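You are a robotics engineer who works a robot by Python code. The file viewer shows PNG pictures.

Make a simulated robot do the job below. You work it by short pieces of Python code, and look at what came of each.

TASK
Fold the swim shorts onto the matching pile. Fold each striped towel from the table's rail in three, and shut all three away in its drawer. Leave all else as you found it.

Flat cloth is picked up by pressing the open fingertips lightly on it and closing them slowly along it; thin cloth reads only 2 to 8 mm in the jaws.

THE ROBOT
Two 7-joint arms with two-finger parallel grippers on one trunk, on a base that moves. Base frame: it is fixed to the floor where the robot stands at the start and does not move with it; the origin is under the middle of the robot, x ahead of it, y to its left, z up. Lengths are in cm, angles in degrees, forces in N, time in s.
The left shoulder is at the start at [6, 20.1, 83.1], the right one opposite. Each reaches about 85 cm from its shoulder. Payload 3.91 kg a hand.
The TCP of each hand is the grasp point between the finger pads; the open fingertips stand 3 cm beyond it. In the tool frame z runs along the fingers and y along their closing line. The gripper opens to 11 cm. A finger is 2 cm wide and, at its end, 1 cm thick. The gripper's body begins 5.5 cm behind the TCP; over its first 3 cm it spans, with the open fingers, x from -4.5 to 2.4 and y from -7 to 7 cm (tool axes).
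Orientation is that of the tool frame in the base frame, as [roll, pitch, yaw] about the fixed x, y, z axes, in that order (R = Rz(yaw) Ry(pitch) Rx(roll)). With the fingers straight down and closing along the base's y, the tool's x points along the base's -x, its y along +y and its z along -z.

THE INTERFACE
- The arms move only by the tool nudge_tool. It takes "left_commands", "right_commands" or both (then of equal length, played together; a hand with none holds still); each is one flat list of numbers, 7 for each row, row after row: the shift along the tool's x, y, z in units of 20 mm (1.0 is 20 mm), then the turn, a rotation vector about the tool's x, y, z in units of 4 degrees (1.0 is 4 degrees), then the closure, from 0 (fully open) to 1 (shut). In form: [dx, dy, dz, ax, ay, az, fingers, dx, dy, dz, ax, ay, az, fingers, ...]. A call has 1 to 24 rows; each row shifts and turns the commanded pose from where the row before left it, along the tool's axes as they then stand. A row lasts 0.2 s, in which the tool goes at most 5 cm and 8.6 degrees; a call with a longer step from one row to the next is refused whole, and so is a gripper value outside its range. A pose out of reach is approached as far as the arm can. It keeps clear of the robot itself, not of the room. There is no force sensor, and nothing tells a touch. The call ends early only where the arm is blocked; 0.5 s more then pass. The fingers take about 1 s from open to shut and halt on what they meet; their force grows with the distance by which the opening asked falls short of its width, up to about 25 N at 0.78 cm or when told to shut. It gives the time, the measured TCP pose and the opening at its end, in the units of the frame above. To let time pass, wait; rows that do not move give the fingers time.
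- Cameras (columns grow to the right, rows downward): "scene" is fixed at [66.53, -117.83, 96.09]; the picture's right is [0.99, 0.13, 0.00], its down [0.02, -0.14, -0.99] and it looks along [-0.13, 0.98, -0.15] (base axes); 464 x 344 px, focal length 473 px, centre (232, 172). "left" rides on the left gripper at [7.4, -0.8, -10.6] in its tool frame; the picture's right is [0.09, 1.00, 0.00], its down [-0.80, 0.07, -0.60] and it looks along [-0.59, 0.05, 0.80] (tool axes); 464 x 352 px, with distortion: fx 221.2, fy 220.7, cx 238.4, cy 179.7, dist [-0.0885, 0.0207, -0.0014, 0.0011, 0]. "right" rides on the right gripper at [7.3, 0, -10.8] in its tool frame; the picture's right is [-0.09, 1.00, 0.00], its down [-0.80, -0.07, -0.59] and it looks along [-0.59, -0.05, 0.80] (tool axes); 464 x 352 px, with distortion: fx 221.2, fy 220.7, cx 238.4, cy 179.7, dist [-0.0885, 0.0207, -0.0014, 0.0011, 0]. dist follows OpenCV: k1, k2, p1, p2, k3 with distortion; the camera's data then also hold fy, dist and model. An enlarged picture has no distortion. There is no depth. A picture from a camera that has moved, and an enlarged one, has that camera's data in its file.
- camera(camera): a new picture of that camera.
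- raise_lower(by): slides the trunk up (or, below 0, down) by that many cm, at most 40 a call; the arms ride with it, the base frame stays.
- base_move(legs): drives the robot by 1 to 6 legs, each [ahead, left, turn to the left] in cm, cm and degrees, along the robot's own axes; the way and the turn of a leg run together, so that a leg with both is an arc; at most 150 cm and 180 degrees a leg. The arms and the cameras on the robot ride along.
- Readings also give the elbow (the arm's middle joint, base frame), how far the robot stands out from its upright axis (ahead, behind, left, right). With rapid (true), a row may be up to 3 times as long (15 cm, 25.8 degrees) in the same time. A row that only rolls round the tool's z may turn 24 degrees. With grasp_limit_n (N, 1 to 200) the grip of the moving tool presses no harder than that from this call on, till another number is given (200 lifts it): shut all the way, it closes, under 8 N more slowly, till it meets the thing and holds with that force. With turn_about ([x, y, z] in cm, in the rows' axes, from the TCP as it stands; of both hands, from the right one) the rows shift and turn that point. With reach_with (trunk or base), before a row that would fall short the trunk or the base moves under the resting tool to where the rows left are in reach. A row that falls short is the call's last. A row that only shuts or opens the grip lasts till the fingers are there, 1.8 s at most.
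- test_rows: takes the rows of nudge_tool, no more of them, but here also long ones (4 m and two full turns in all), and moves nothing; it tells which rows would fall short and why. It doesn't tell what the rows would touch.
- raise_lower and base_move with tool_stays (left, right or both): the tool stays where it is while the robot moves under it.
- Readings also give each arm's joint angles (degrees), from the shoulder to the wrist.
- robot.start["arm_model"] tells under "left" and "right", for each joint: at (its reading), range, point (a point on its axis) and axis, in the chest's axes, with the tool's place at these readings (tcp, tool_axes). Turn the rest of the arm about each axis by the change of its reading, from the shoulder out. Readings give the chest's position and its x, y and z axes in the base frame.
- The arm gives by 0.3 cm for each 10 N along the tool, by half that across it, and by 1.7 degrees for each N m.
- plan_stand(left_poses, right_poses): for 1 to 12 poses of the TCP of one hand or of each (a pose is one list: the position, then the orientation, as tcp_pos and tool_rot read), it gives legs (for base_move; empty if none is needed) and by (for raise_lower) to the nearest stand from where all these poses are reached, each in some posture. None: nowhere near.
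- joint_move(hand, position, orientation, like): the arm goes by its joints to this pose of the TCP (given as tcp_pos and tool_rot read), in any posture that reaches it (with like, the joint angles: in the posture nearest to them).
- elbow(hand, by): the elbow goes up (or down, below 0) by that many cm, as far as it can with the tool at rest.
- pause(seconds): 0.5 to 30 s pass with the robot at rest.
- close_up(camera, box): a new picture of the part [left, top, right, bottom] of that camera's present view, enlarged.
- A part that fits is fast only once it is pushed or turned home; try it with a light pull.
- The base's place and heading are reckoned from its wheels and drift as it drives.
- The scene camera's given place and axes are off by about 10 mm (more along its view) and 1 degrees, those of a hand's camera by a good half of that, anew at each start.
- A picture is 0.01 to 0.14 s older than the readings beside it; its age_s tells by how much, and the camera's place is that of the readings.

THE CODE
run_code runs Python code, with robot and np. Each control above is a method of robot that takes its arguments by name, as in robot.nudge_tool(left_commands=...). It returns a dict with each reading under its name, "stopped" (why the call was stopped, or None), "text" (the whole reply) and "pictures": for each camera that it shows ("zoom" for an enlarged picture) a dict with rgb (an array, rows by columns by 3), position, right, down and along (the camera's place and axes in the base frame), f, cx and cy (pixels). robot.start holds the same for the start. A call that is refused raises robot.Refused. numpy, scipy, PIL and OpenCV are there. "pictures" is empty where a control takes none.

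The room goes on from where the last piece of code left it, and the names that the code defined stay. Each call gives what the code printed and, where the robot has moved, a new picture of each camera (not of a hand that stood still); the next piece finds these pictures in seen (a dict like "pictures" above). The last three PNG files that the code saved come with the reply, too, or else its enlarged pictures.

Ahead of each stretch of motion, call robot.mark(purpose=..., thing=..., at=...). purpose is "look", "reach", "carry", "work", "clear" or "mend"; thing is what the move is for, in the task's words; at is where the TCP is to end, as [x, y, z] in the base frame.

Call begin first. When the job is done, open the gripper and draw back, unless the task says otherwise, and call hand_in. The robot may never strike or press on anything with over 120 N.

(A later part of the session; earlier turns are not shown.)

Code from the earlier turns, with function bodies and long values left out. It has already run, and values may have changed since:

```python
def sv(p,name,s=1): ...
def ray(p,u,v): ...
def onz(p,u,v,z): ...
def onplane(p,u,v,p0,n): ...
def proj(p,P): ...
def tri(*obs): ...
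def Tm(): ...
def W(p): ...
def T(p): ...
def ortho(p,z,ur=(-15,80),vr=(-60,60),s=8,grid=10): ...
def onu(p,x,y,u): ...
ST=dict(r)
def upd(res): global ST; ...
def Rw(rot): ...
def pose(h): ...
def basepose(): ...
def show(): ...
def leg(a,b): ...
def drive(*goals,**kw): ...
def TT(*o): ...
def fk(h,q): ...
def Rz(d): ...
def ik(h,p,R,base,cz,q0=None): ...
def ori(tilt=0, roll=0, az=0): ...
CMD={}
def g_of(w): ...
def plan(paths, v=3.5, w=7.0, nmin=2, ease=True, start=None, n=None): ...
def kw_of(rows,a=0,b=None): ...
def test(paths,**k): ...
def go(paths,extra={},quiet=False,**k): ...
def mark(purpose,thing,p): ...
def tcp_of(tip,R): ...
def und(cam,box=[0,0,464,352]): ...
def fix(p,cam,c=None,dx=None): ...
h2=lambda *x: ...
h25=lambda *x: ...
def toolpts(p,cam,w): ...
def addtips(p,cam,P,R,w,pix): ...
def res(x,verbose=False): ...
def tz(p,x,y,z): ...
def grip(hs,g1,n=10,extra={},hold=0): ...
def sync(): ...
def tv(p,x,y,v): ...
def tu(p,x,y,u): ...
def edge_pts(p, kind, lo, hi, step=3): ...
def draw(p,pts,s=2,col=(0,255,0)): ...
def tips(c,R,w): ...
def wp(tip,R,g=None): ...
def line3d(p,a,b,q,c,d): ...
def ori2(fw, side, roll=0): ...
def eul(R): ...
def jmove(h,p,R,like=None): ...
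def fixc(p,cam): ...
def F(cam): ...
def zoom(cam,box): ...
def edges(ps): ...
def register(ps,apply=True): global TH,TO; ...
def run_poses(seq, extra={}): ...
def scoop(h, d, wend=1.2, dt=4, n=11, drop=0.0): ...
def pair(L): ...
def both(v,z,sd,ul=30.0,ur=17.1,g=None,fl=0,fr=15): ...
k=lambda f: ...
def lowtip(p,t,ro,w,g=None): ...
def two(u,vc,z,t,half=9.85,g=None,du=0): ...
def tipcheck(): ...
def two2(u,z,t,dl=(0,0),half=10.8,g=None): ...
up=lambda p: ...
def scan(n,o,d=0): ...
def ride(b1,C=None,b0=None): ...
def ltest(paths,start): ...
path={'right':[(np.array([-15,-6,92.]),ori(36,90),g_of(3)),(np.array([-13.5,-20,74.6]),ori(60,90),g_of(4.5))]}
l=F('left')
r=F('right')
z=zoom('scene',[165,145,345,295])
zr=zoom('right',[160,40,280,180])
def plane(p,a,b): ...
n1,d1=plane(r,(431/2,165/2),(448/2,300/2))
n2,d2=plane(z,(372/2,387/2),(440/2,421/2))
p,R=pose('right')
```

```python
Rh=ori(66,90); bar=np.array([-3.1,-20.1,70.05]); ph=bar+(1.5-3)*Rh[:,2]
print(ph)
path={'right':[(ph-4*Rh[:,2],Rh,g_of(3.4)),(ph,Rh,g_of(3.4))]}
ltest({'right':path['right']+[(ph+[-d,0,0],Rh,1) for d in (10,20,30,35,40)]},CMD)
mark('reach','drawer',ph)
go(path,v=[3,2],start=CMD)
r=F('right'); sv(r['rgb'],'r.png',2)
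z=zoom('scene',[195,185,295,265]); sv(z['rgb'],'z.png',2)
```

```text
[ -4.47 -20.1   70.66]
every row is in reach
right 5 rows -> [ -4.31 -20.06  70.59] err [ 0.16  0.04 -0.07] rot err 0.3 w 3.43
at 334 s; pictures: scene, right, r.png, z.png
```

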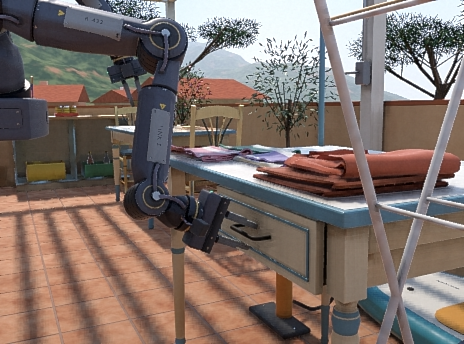

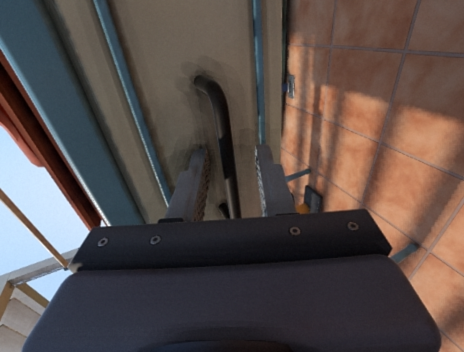

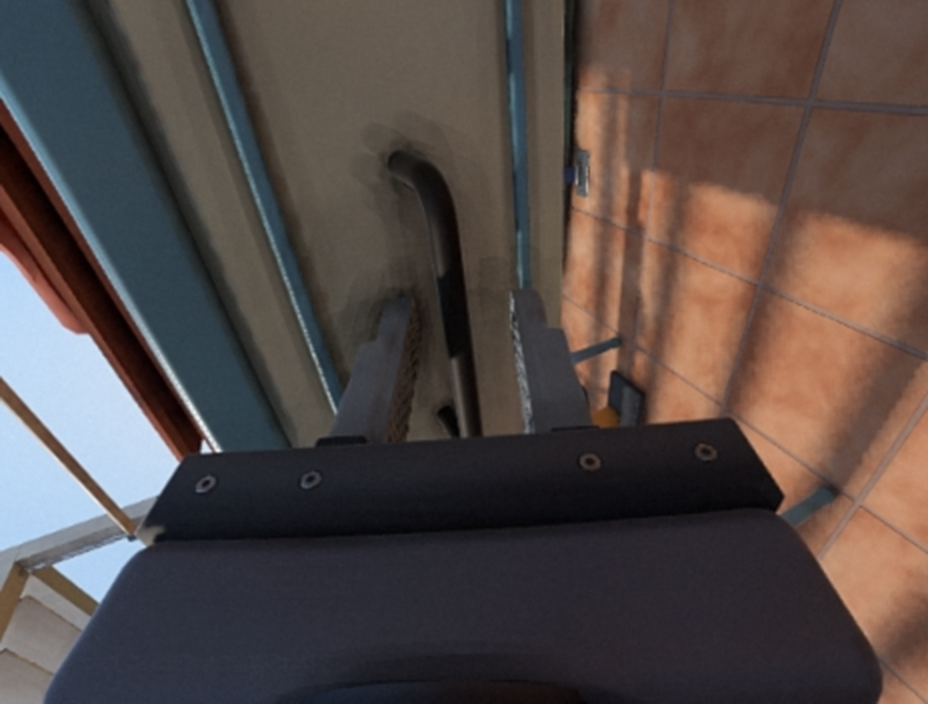

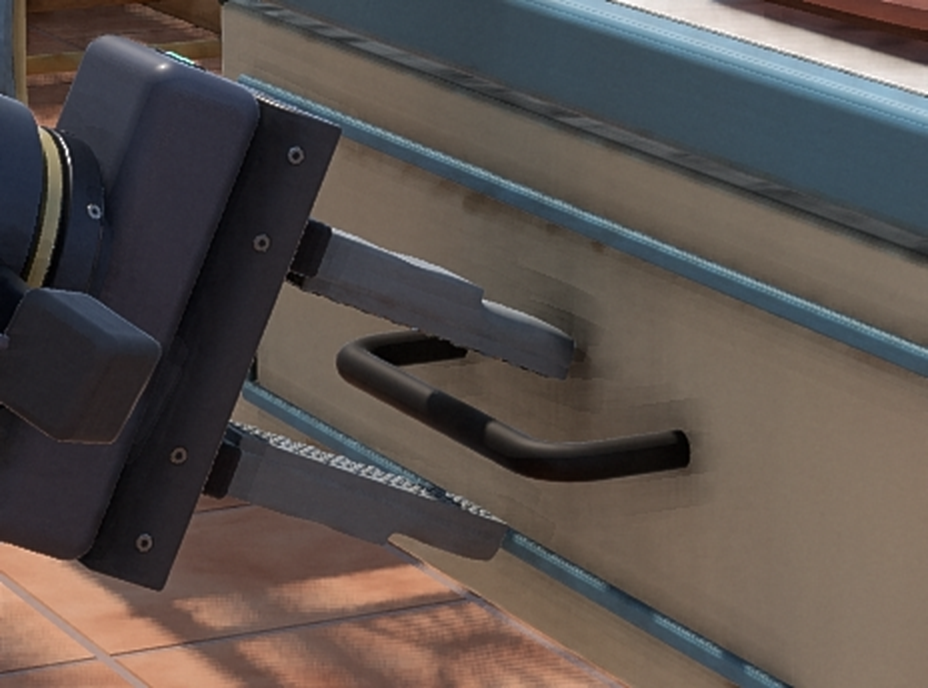

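```python
mark('work','drawer',ph+[-22,0,0])
grip(['right'],1.0,n=1)
go({'right':[(ph+[-22,0,0],Rh,1.0)]},v=2.4,start=CMD)
r=F('right'); l=F('left'); sv(np.hstack([l['rgb'],r['rgb']]),'h.png',2)
z=zoom('scene',[100,140,345,320]); sv(z['rgb'],'z.png',2)
```

```text
right [ -4.27 -20.03  70.73] w 0.89 t 335.1 None
right 11 rows -> [-26.23 -20.15  70.72] err [ 0.24 -0.05  0.06] rot err 0.5 w 0.89
at 338 s; pictures: scene, right, h.png, z.png
```

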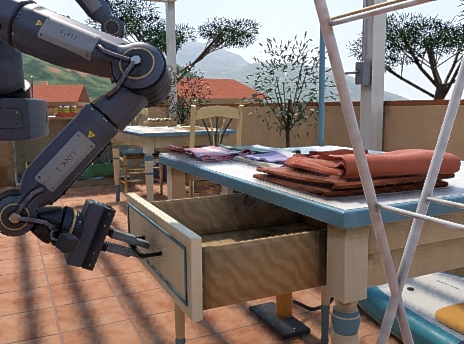

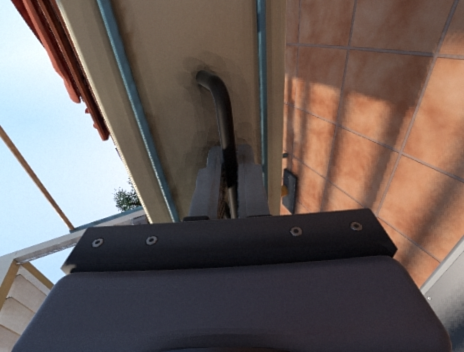

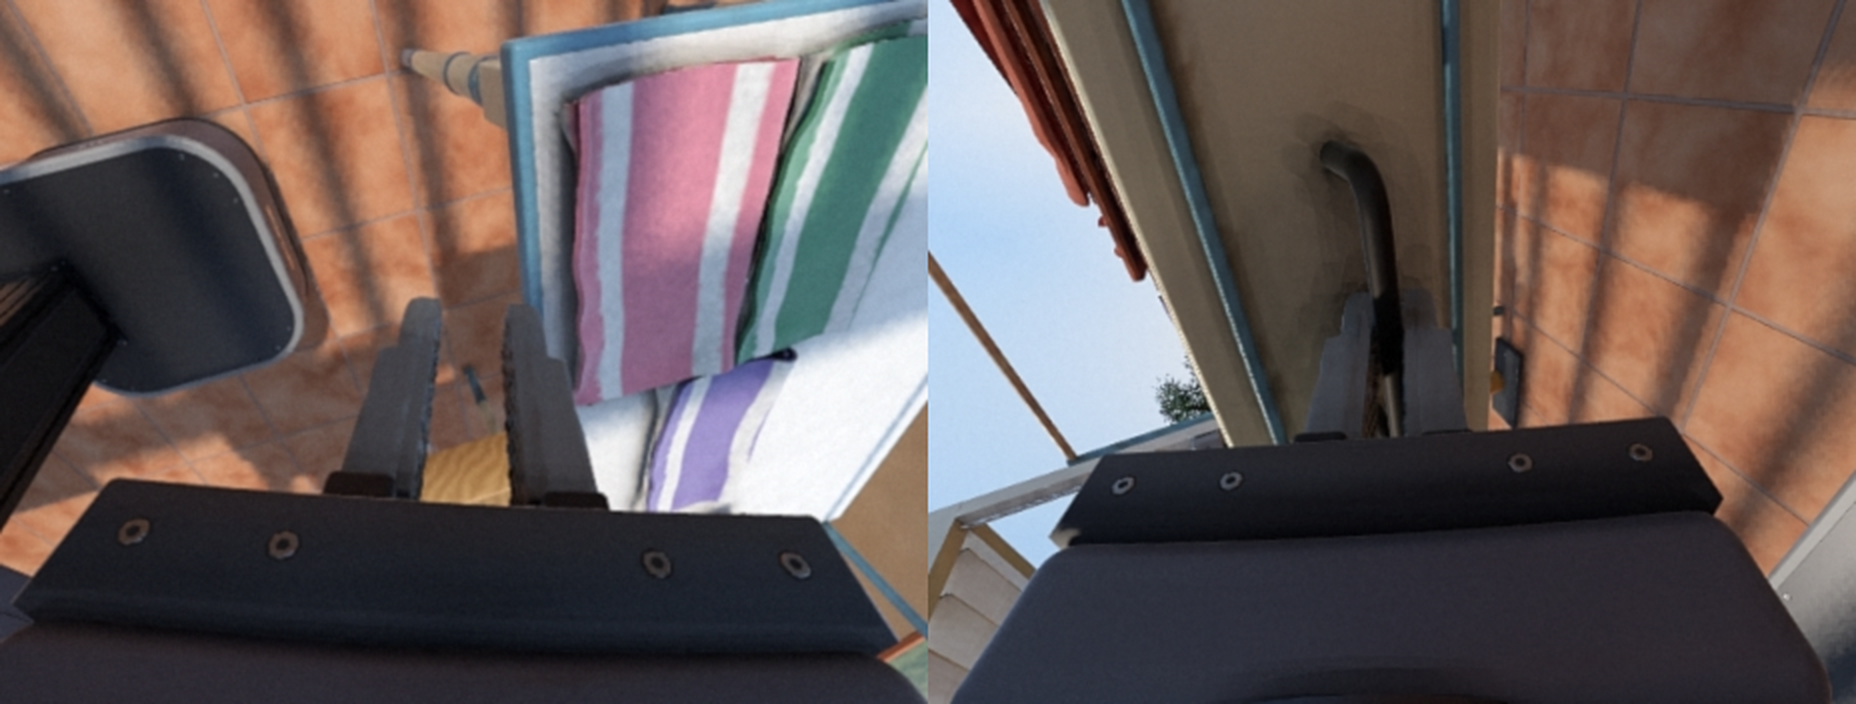

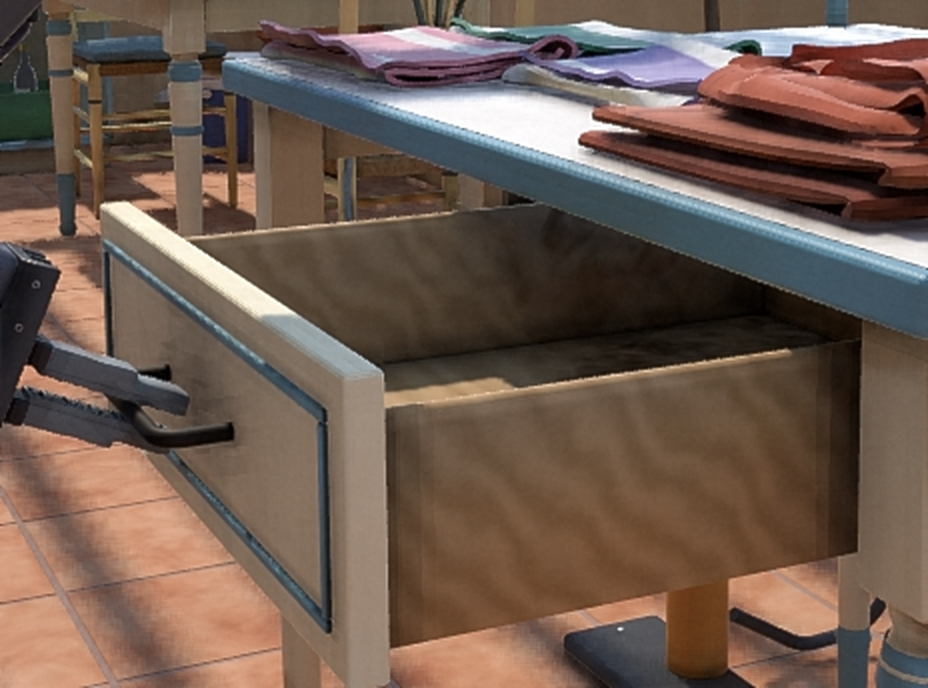

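```python
z=zoom('scene',[190,180,340,260]); im=np.clip((z['rgb']/255.)**0.6*255,0,255).astype(np.uint8); sv(im,'z.png',2); z2=z; print(im.shape)
z1=zoom('scene',[100,140,345,320])
print('front panel corners', tu(z1,102/2,205/2,-21.8),tu(z1,348/2,378/2,-21.8), tu(z1,383/2,374/2,-20))
print('right wall top', tu(z1,386/2,409/2,-20), 'bottom',tu(z1,388/2,646/2,-20))
```

```text
(344, 464, 3)
front panel corners [-21.8    0.31  75.71] [-21.8  -40.83  76.45] [-20.   -39.84  76.1 ]
right wall top [-20.   -40.12  74.78] bottom [-20.   -40.04  65.04]
at 338 s; pictures: z.png
```

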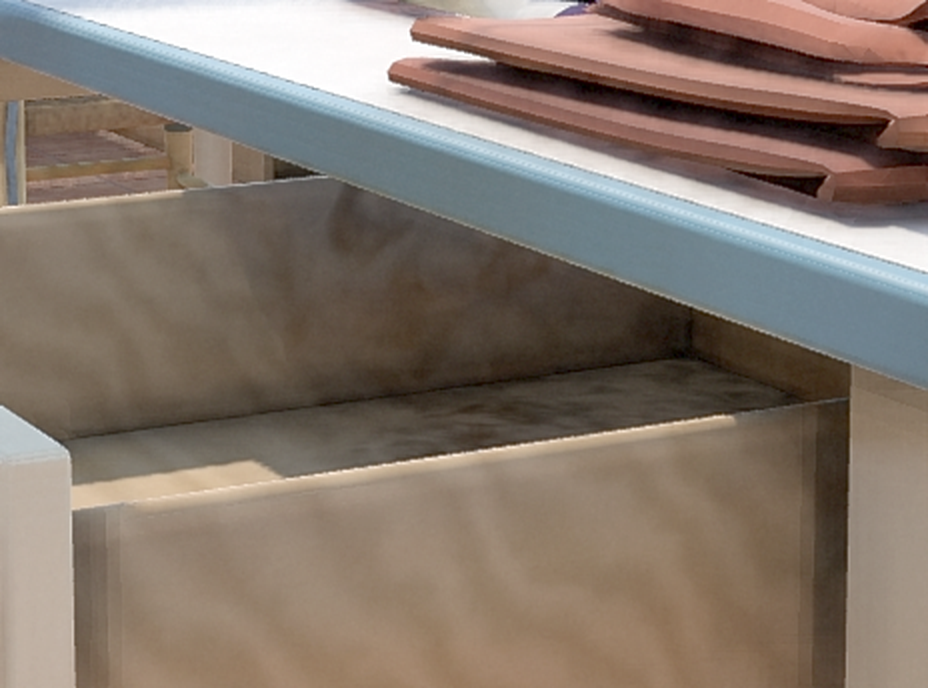

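```python
for v in (-0.5,-1.5,-2.5): print(v,tv(z2,692/2,357/2,v),tv(z2,70/2,438/2,v),tv(z2,100/2,199/2,v))
```

```text
-0.5 [23.84 -0.5  64.18] [-4.61 -0.5  64.19] [-3.27 -0.5  73.47]
-1.5 [23.17 -1.5  64.49] [-5.  -1.5 64.5] [-3.67 -1.5  73.69]
-2.5 [22.5 -2.5 64.8] [-5.39 -2.5  64.82] [-4.08 -2.5  73.91]
at 338 s; pictures: none, as the robot has not moved
```

```python
mark('work','drawer',ph+[-34,0,0])
for d,vv in [(29,1.8),(31.7,1.2),(34,1.2)]:
    go({'right':[(ph+[-d,0,0],Rh,1.0)]},v=vv,start=CMD)
    e=pose('right')[0]-CMD['right'][0]
    if e[0]>0.5 or ST['right_gripper_width']<0.7: break
show()
r=F('right'); sv(r['rgb'],'r.png',2)
z=zoom('scene',[60,140,345,340]); sv(z['rgb'],'z.png',2)
```

```text
right 5 rows -> [-33.3  -20.18  70.71] err [ 0.17 -0.08  0.05] rot err 0.3 w 0.89
right 4 rows -> [-35.98 -20.19  70.71] err [ 0.19 -0.09  0.05] rot err 0.3 w 0.89
right 3 rows -> [-38.24 -20.2   70.71] err [ 0.24 -0.1   0.05] rot err 0.3 w 0.89
t 341.1 stopped None base [-54.57  18.78  -0.03] chest z 114.25
left [-9.46 41.69 99.03] z [ 0.27 -0.06 -0.96] x [0.21 0.98 0.  ] w 2.02 q [-5.0, 26.0, -11.0, 117.2, -26.9, 22.1, -85.8] elb [-33.85  48.   143.3 ]
right [-38.24 -20.2   70.71] z [ 0.91 -0.   -0.41] x [ 0.   -1.    0.01] w 0.89 q [71.5, 94.1, -35.3, 102.5, -65.5, -106.5, -111.2] elb [-37.65 -30.8  101.1 ]
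at 341 s; pictures: scene, right, r.png, z.png
```

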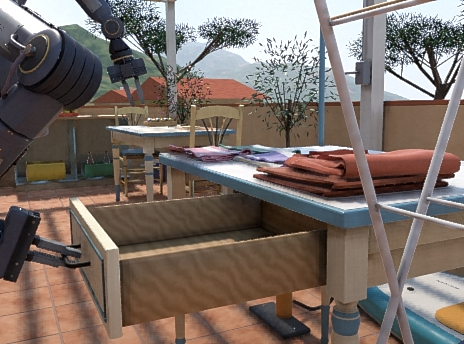

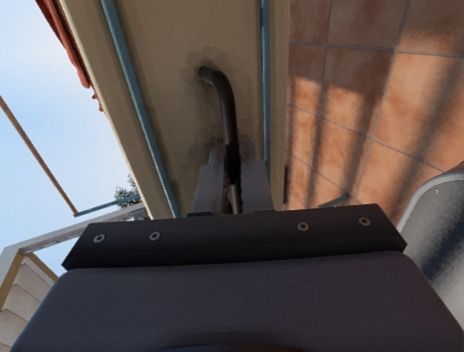

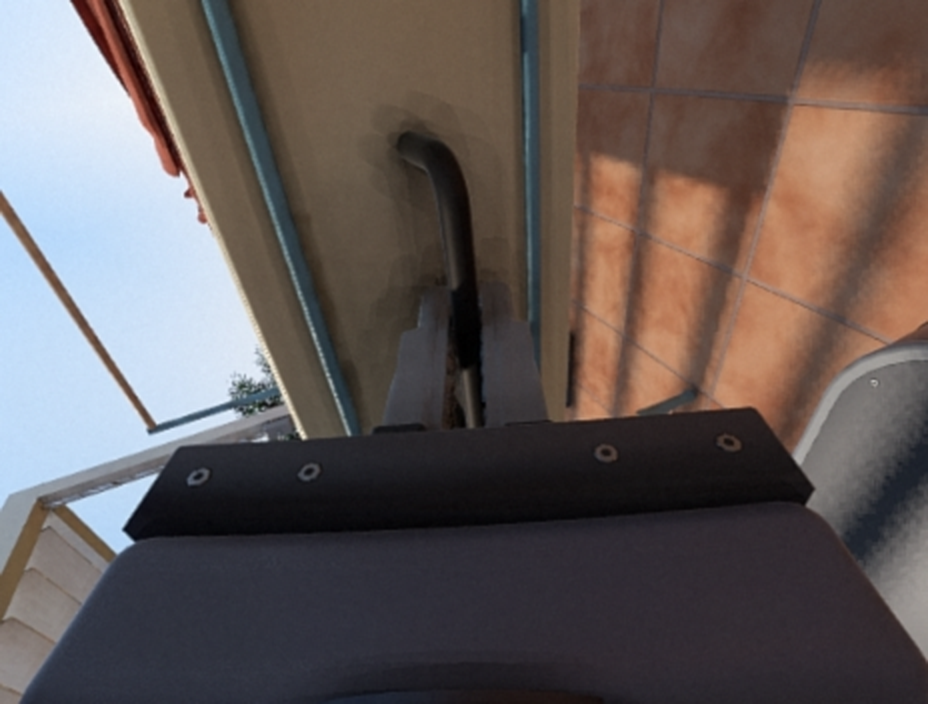

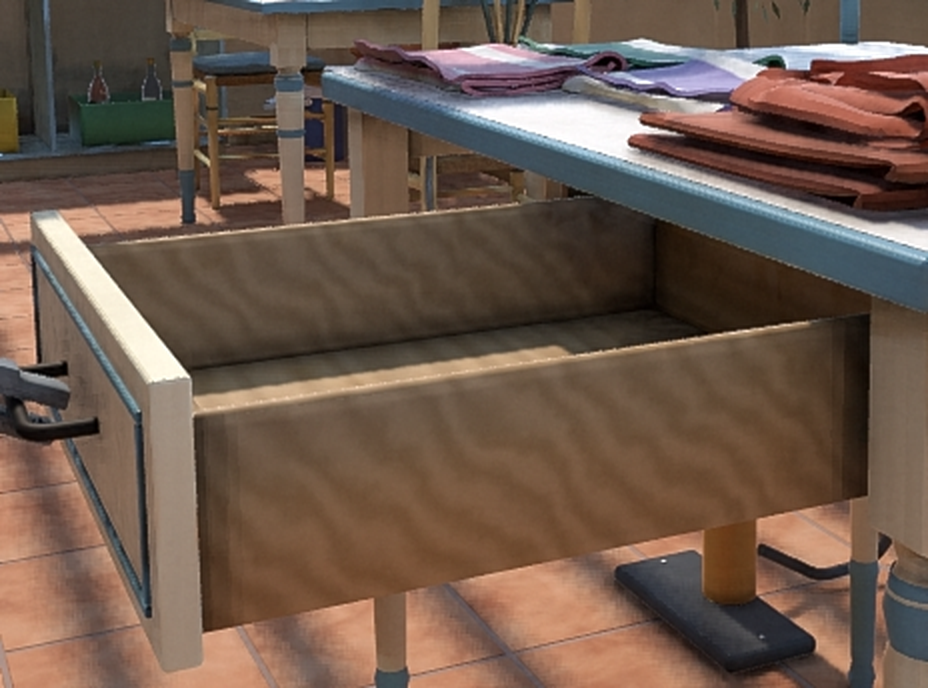

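```python
VC=31.9
pr=CMD['right'][0]
L4,R4=two2(3.0,87.5,9,half=10,g=g_of(6))
pl=CMD['left'][0]
path={'right':[(pr-3.2*Rh[:,2],Rh,g_of(3.2)),(np.array([-38,-21.5,84.]),ori(52,90),g_of(4)),(np.array([-18,-13,93.]),ori(26,90),g_of(5)),(np.array([-1,14,95.]),ori(12,90),g_of(6)),R4],
      'left':[(pl,CMD['left'][1],None),(pl,CMD['left'][1],None),(pl+[3,0,-1],ori(14,-90),g_of(3.5)),(np.array([0,41.9,95.]),ori(11,-90),g_of(6)),L4]}
ltest(path,CMD)
rows,poses=plan(path,v=4.2,start=CMD); print(len(rows['right']))
test(path,v=4.2,start=CMD)
```

```text
every row is in reach
21
every row is in reach
at 341 s; pictures: scene
```

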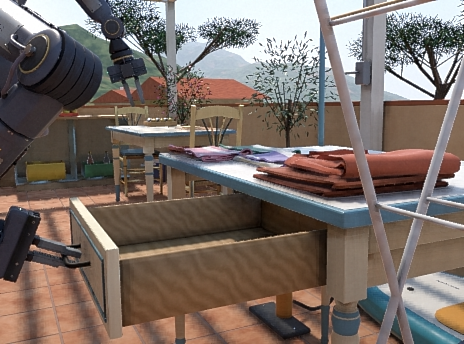

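```python
mark('clear','drawer',pr-3.2*Rh[:,2])
grip(['right'],g_of(3.0),n=1)
mark('reach','pink striped towel',R4[0])
go(path,v=4.2,start=CMD)
show()
l=F('left'); r=F('right'); print(register([l,r],apply=False))
sv(np.hstack([l['rgb'],r['rgb']]),'h.png',2)
sv(np.hstack([ortho(l,81.0,(-10,30),(10,55),16,5),ortho(r,81.0,(-10,30),(10,55),16,5)]),'o.png',1)
z=zoom('scene',[150,125,270,185]); sv(z['rgb'],'z.png',2)
```

```text
right [-38.34 -20.04  70.64] w 2.97 t 341.9 None
right 21 rows -> [ 2.63 21.89 90.56] err [ 0.1  -0.01  0.1 ] rot err 0.3 w 5.94
left 21 rows -> [ 2.57 41.87 90.43] err [ 0.04 -0.03 -0.03] rot err 0.3 w 5.91
t 347.3 stopped None base [-54.57  18.78  -0.03] chest z 114.24
left [ 2.57 41.87 90.43] z [ 0.16  0.   -0.99] x [-0.  1.  0.] w 5.91 q [-1.9, 52.5, -10.0, 85.3, -21.1, 33.5, -78.3] elb [-21.73  44.96 133.9 ]
right [ 2.63 21.89 90.56] z [ 0.16 -0.   -0.99] x [-0. -1.  0.] w 5.94 q [-32.7, 69.5, -16.3, 70.8, -10.6, 41.4, -56.5] elb [-21.79  10.57 131.2 ]
front 5 range 37.0 45.0 slope -0.00 mean 0.10 rms 0.00
left 10 range 2.0 24.0 slope 1.39 mean 47.17 rms 0.31
front 4 range 13.0 19.0 slope -0.43 mean 0.39 rms 0.01
shift [0.52 0.07 0.56]
None
at 347 s; pictures: scene, right, left, h.png, o.png, z.png
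```

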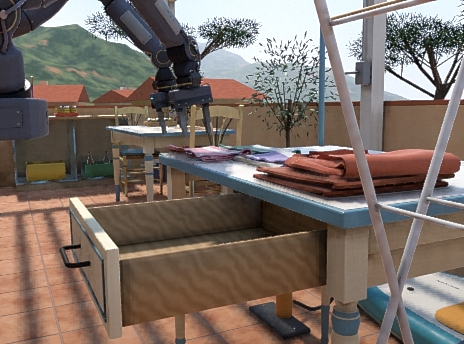

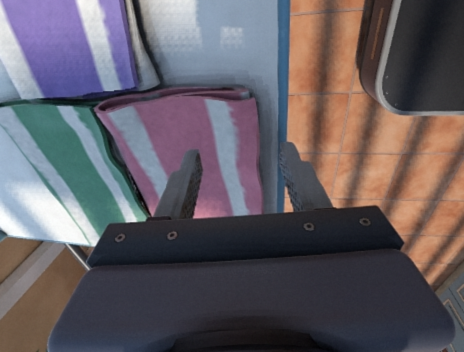

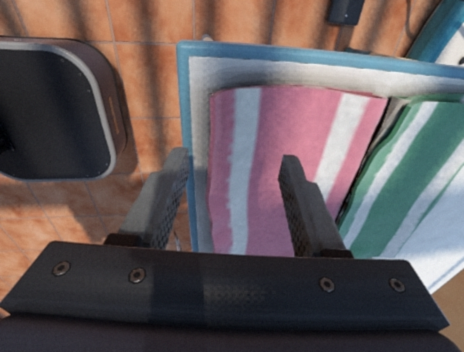

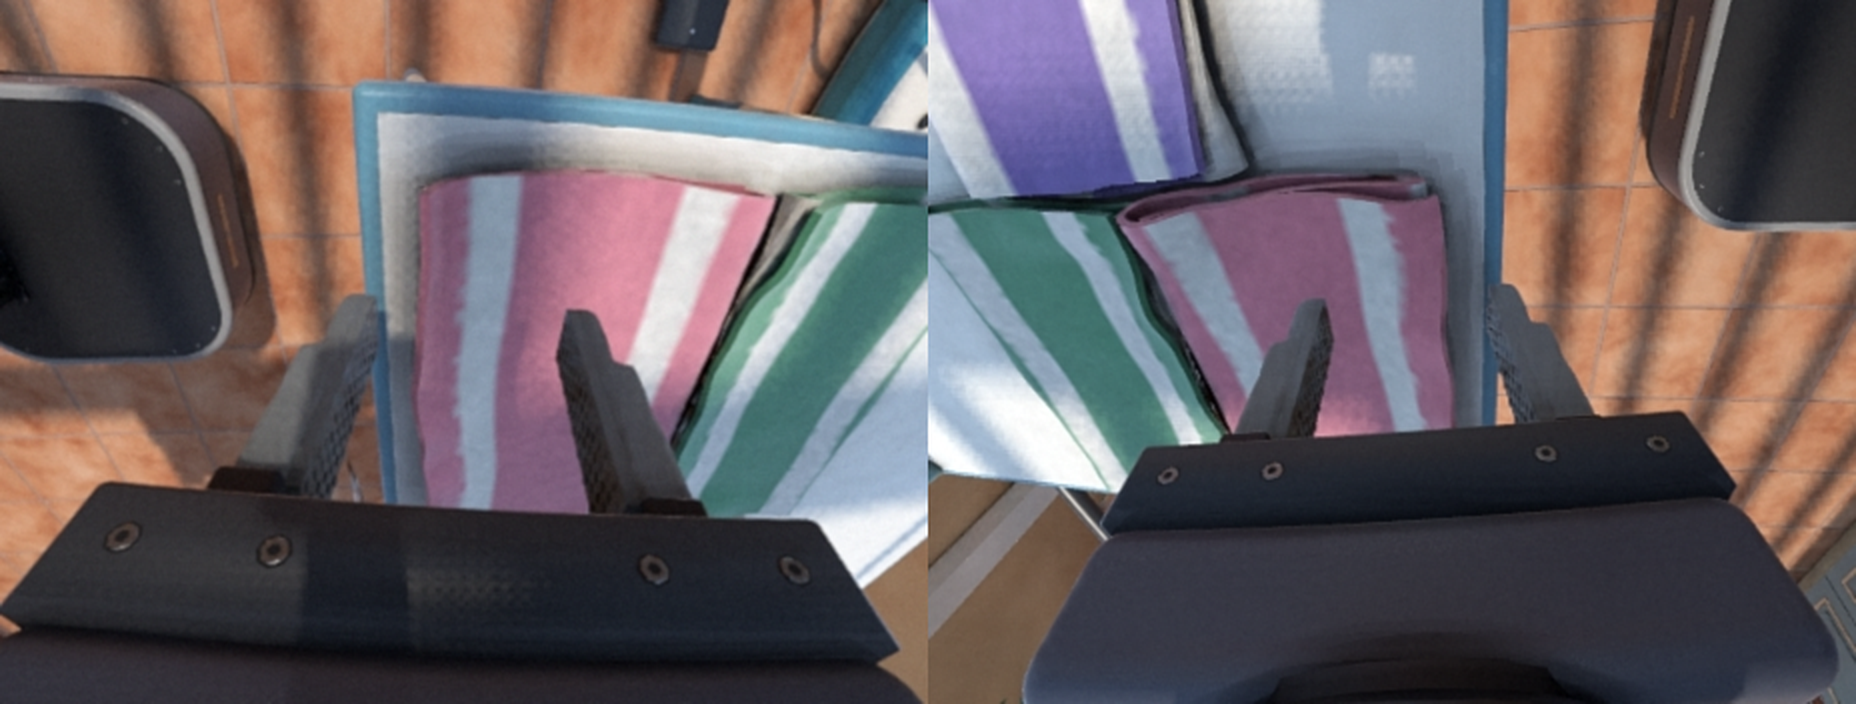

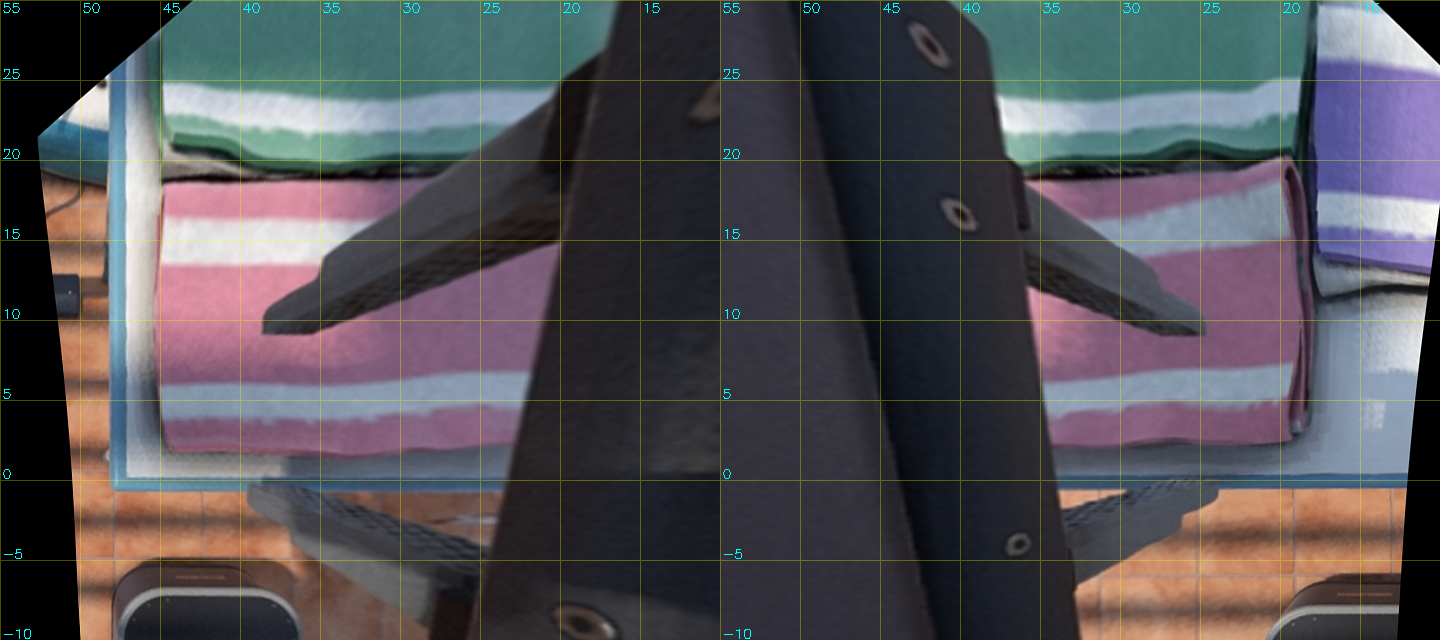

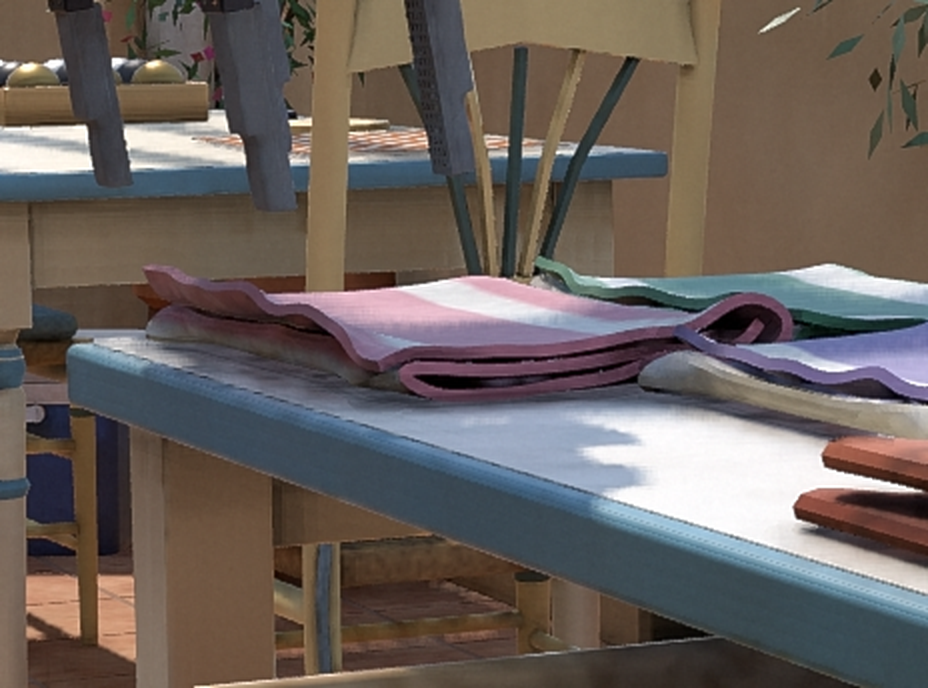

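```python
VC=31.9
dn=pair([two2(4.05,83,8,dl=(-0.6,0),half=10,g=g_of(5.7)),two2(4.05,80.45,8,dl=(-0.6,0),half=10,g=g_of(5.7))])
mark('reach','pink striped towel',[3.6,31.9,83.4])
go(dn,v=[2.5,1.5],start=CMD)
l=F('left'); r=F('right')
sv(np.hstack([l['rgb'],r['rgb']]),'h.png',2)
z=zoom('scene',[150,125,250,180]); sv(z['rgb'],'z.png',2)
```

```text
left 5 rows -> [ 3.4  41.88 83.55] err [ 0.07 -0.02  0.13] rot err 0.5 w 5.7
right 5 rows -> [ 4.02 21.9  83.61] err [0.09 0.   0.19] rot err 0.5 w 5.75
at 349 s; pictures: scene, right, left, h.png, z.png
```

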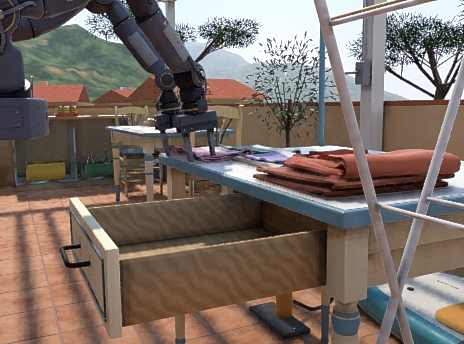

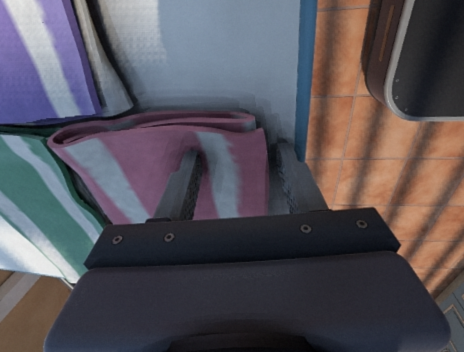

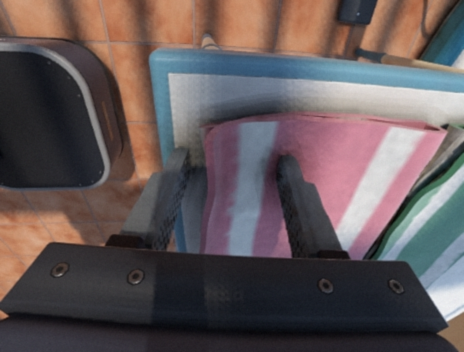

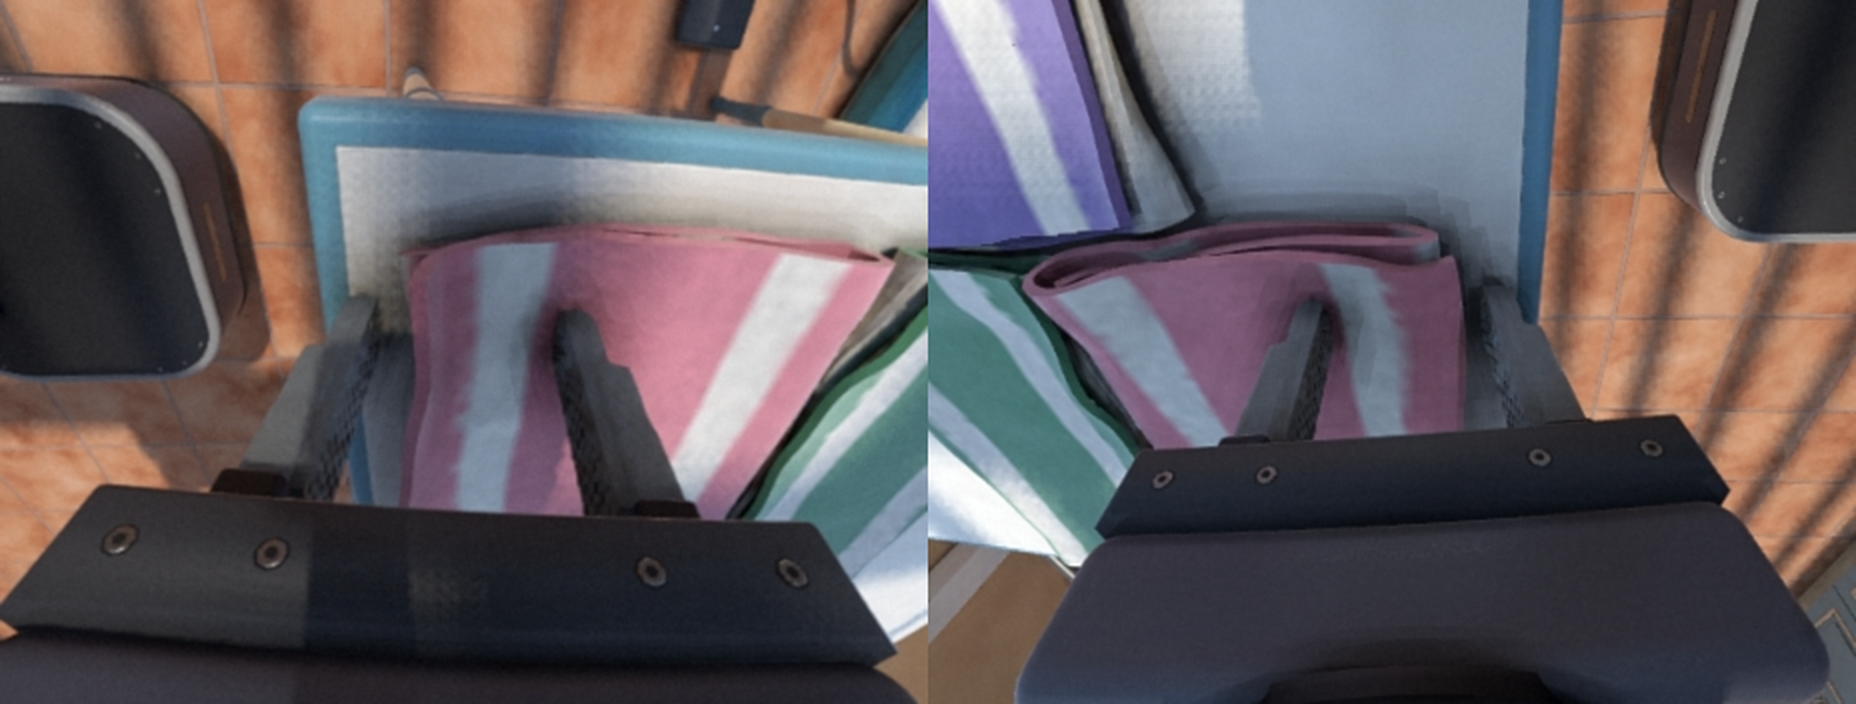

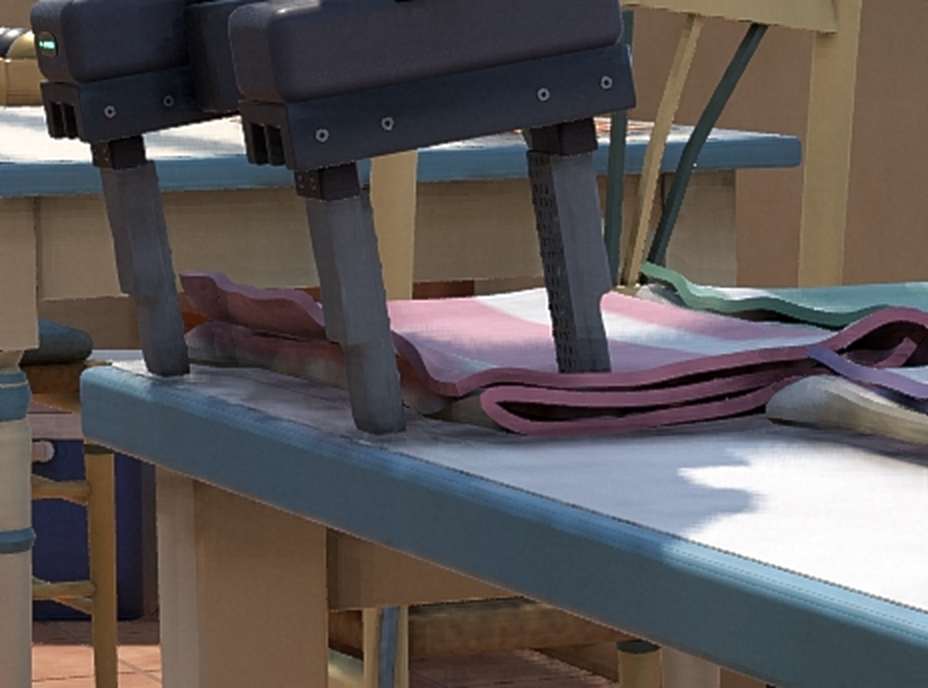

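```python
mark('work','pink striped towel',[5.2,31.9,83.3])
run_poses({h:scoop(h,[1,0,0],wend=1.8,dt=9,n=10,drop=-0.15) for h in ['left','right']})
l=F('left'); r=F('right')
sv(np.hstack([l['rgb'],r['rgb']]),'h.png',2)
z=zoom('scene',[150,125,250,180]); sv(z['rgb'],'z.png',2)
```

```text
left [ 4.95 41.83 83.6 ] err [ 0.14 -0.07  0.26] w 0.89 None
right [ 5.48 21.98 83.63] err [0.07 0.08 0.29] w 1.59 None
at 353 s; pictures: scene, right, left, h.png, z.png
```

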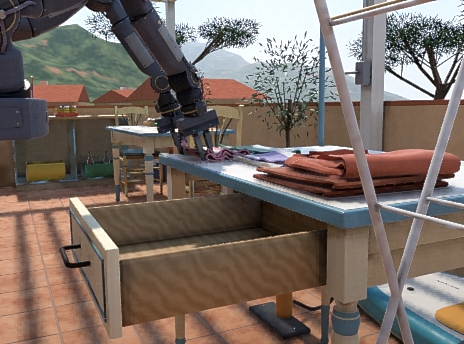

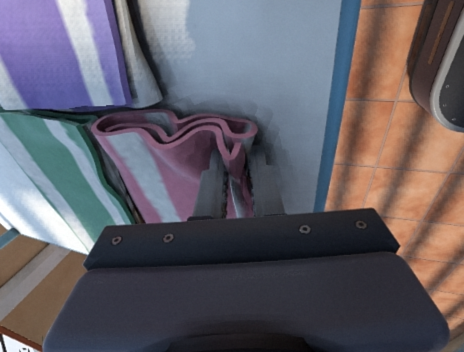

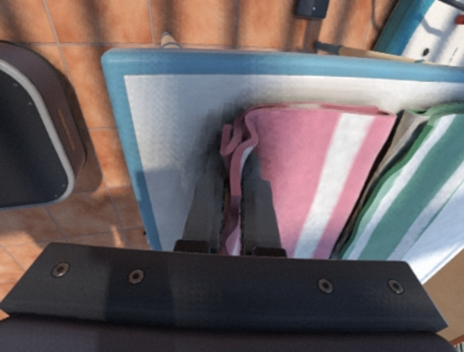

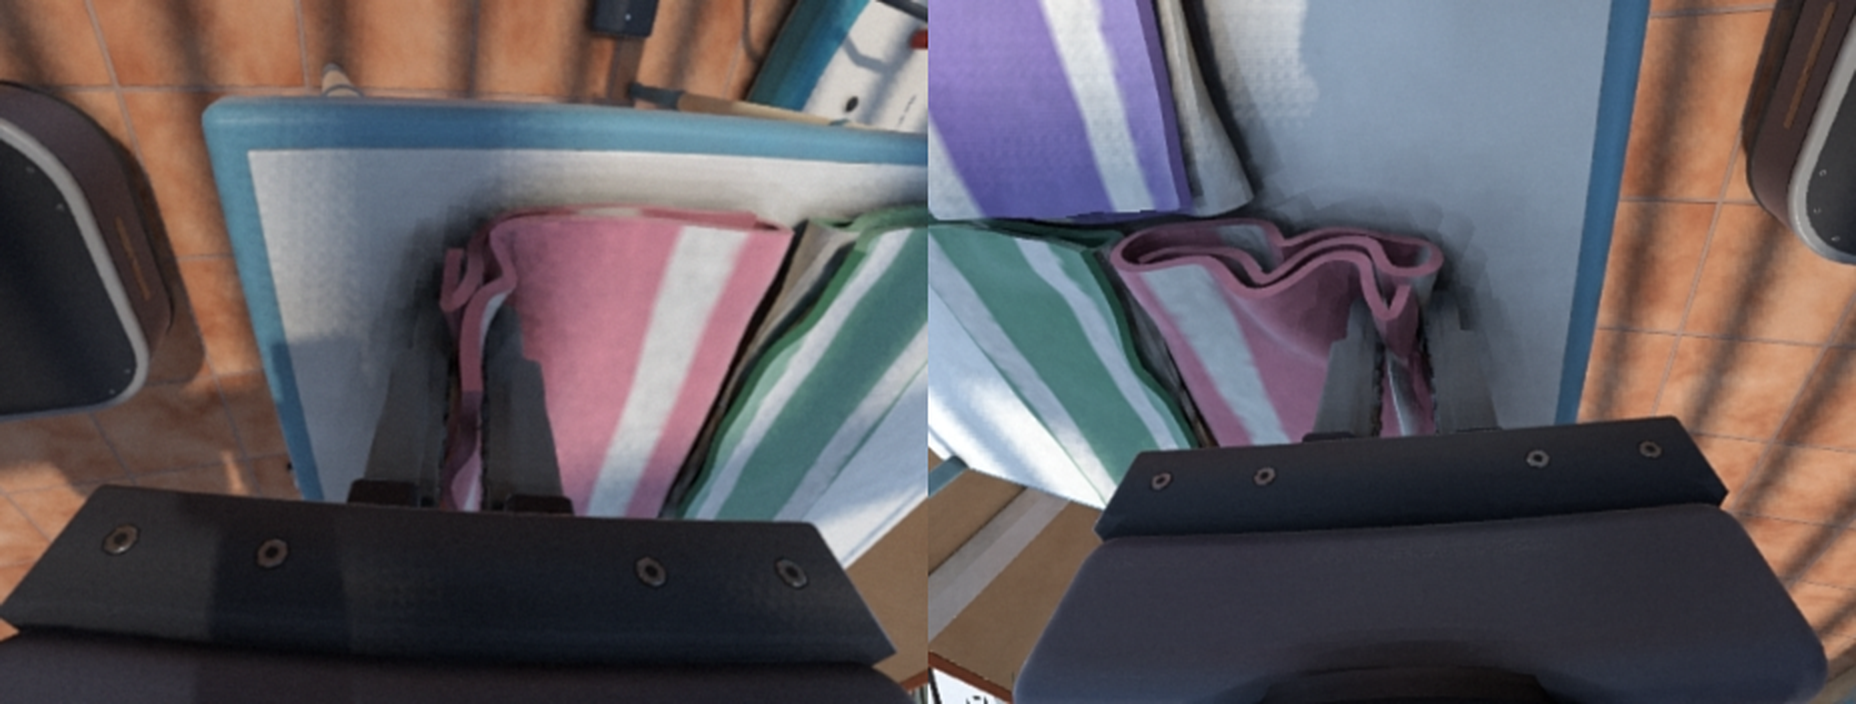

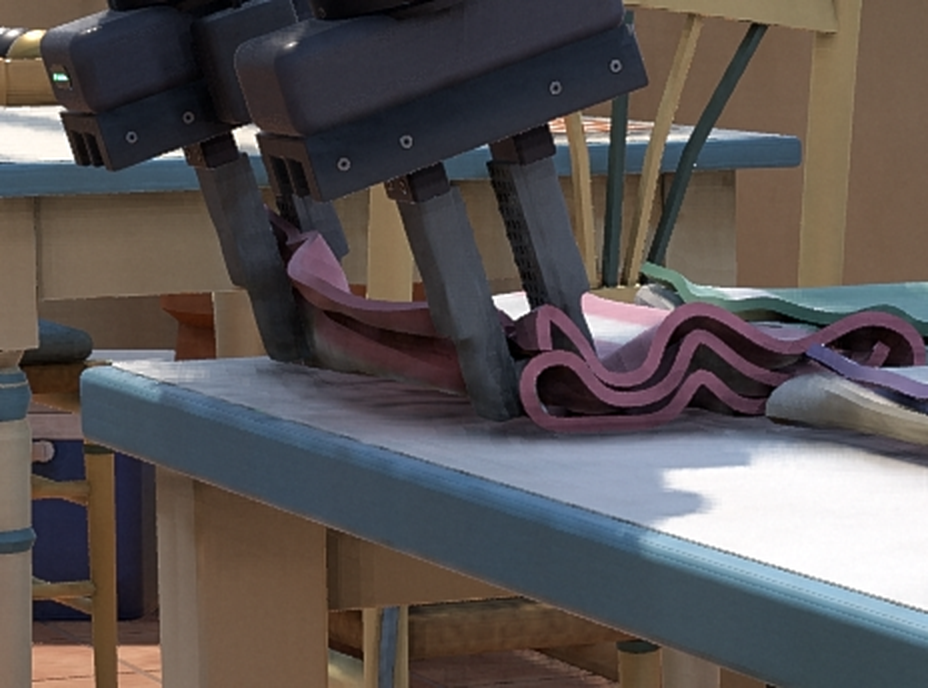

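```python
mark('carry','pink striped towel',[5.5,31.9,91])
go(pair([two2(6.0,87.5,14,dl=(-0.3,0),half=10)]),v=1.8,start=CMD)
l=F('left'); r=F('right')
sv(np.hstack([l['rgb'],r['rgb']]),'h.png',2)
z=zoom('scene',[150,110,250,180]); sv(z['rgb'],'z.png',2)
```

```text
left 5 rows -> [ 5.16 41.88 90.41] err [ 0.04 -0.02 -0.  ] rot err 0.1 w 0.81
right 5 rows -> [ 5.48 21.88 90.5 ] err [ 0.05 -0.02  0.09] rot err 0.3 w 1.32
at 355 s; pictures: scene, right, left, h.png, z.png
```

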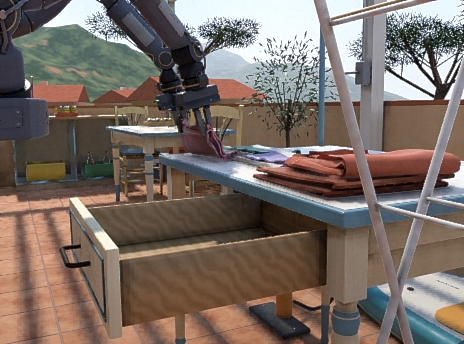

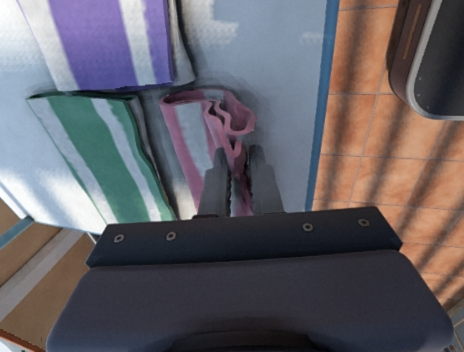

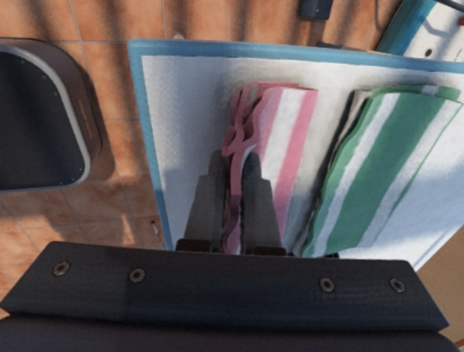

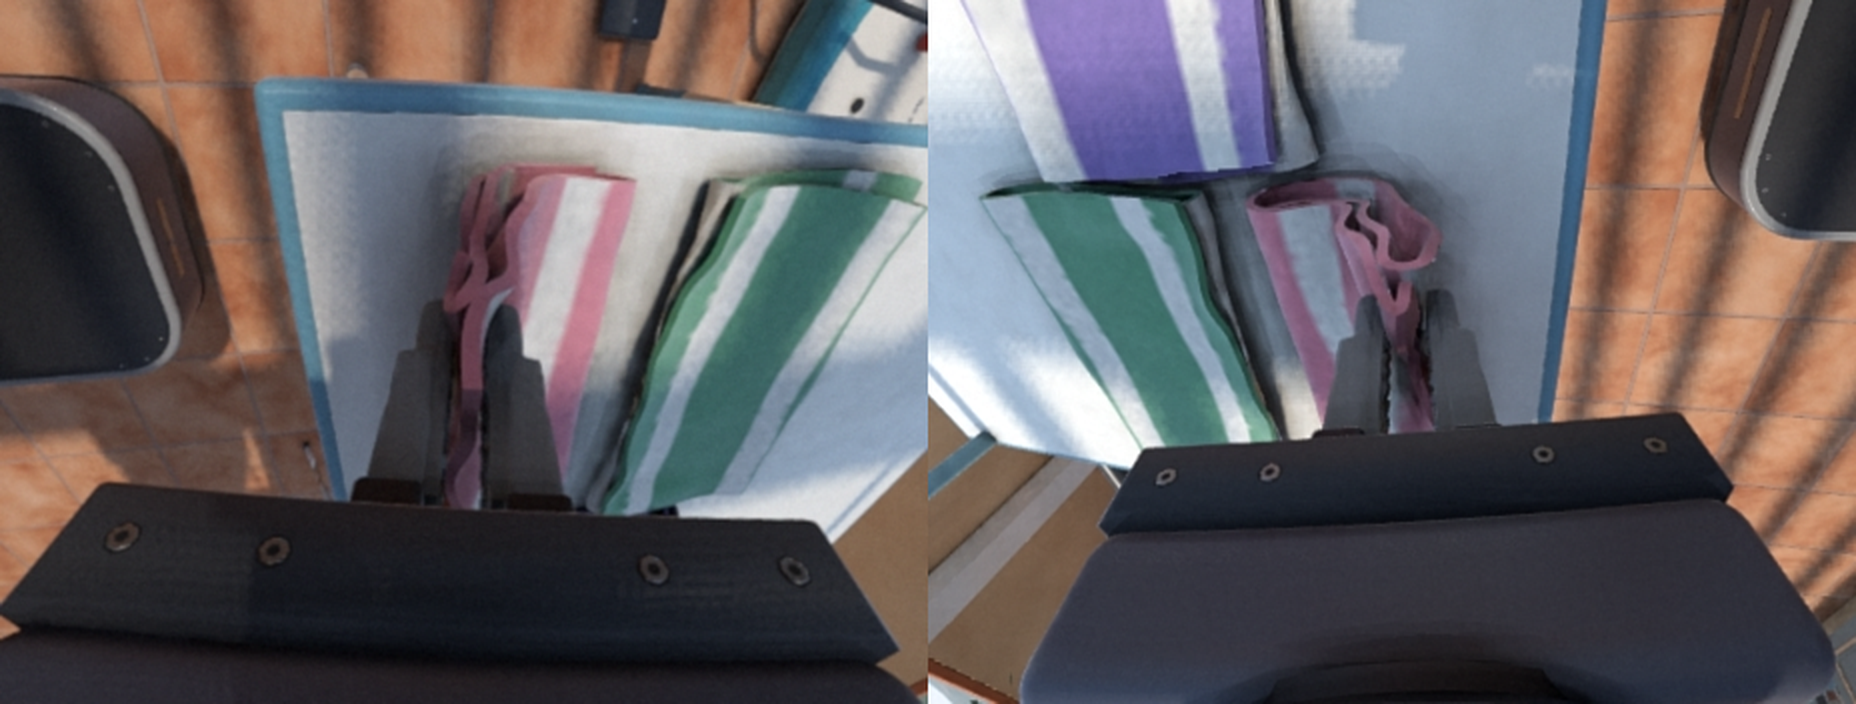

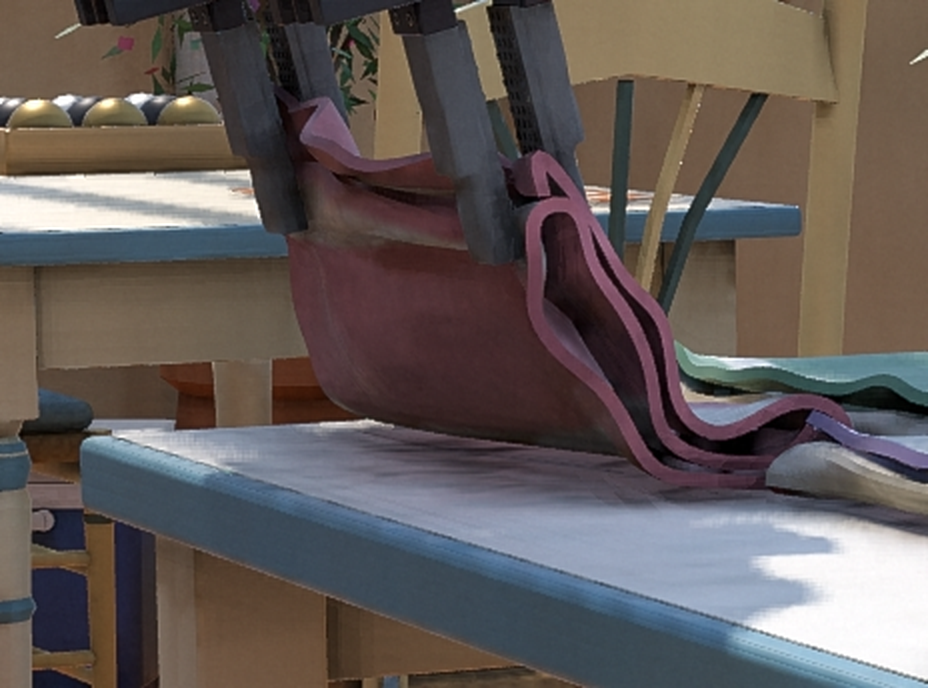

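```python
VC=31.9
a=two2(5.0,96,10,dl=(-0.3,0),half=10)
VC=27
b=two2(3.0,99.5,9,dl=(-0.3,0),half=10)
VC=10
c=two2(-1.5,99.5,9,dl=(-0.3,0),half=10)
up1=pair([a,b,c])
test(up1,v=3,start=CMD)
C={h:up1[h][-1][:2] for h in up1}
for b1 in [(-61,-11.3,0)]:
    C2=ride(b1,C); print({h:C2[h][0] for h in C2})
    VC=-20.1
    dr=pair([two2(-6.5,84,9,half=10),two2(-8.5,79,11,half=10),two2(-14.5,72,15,half=10),two2(-18.5,66.8,20,half=10),two2(-22,68,12,half=10),two2(-18,85,8,half=10)])
    ltest(dr,C2)
```

```text
every row is in reach
{'left': array([ -8.55, -10.06, 102.46]), 'right': array([ -8.25, -30.06, 102.46])}
every row is in reach
at 355 s; pictures: scene
```

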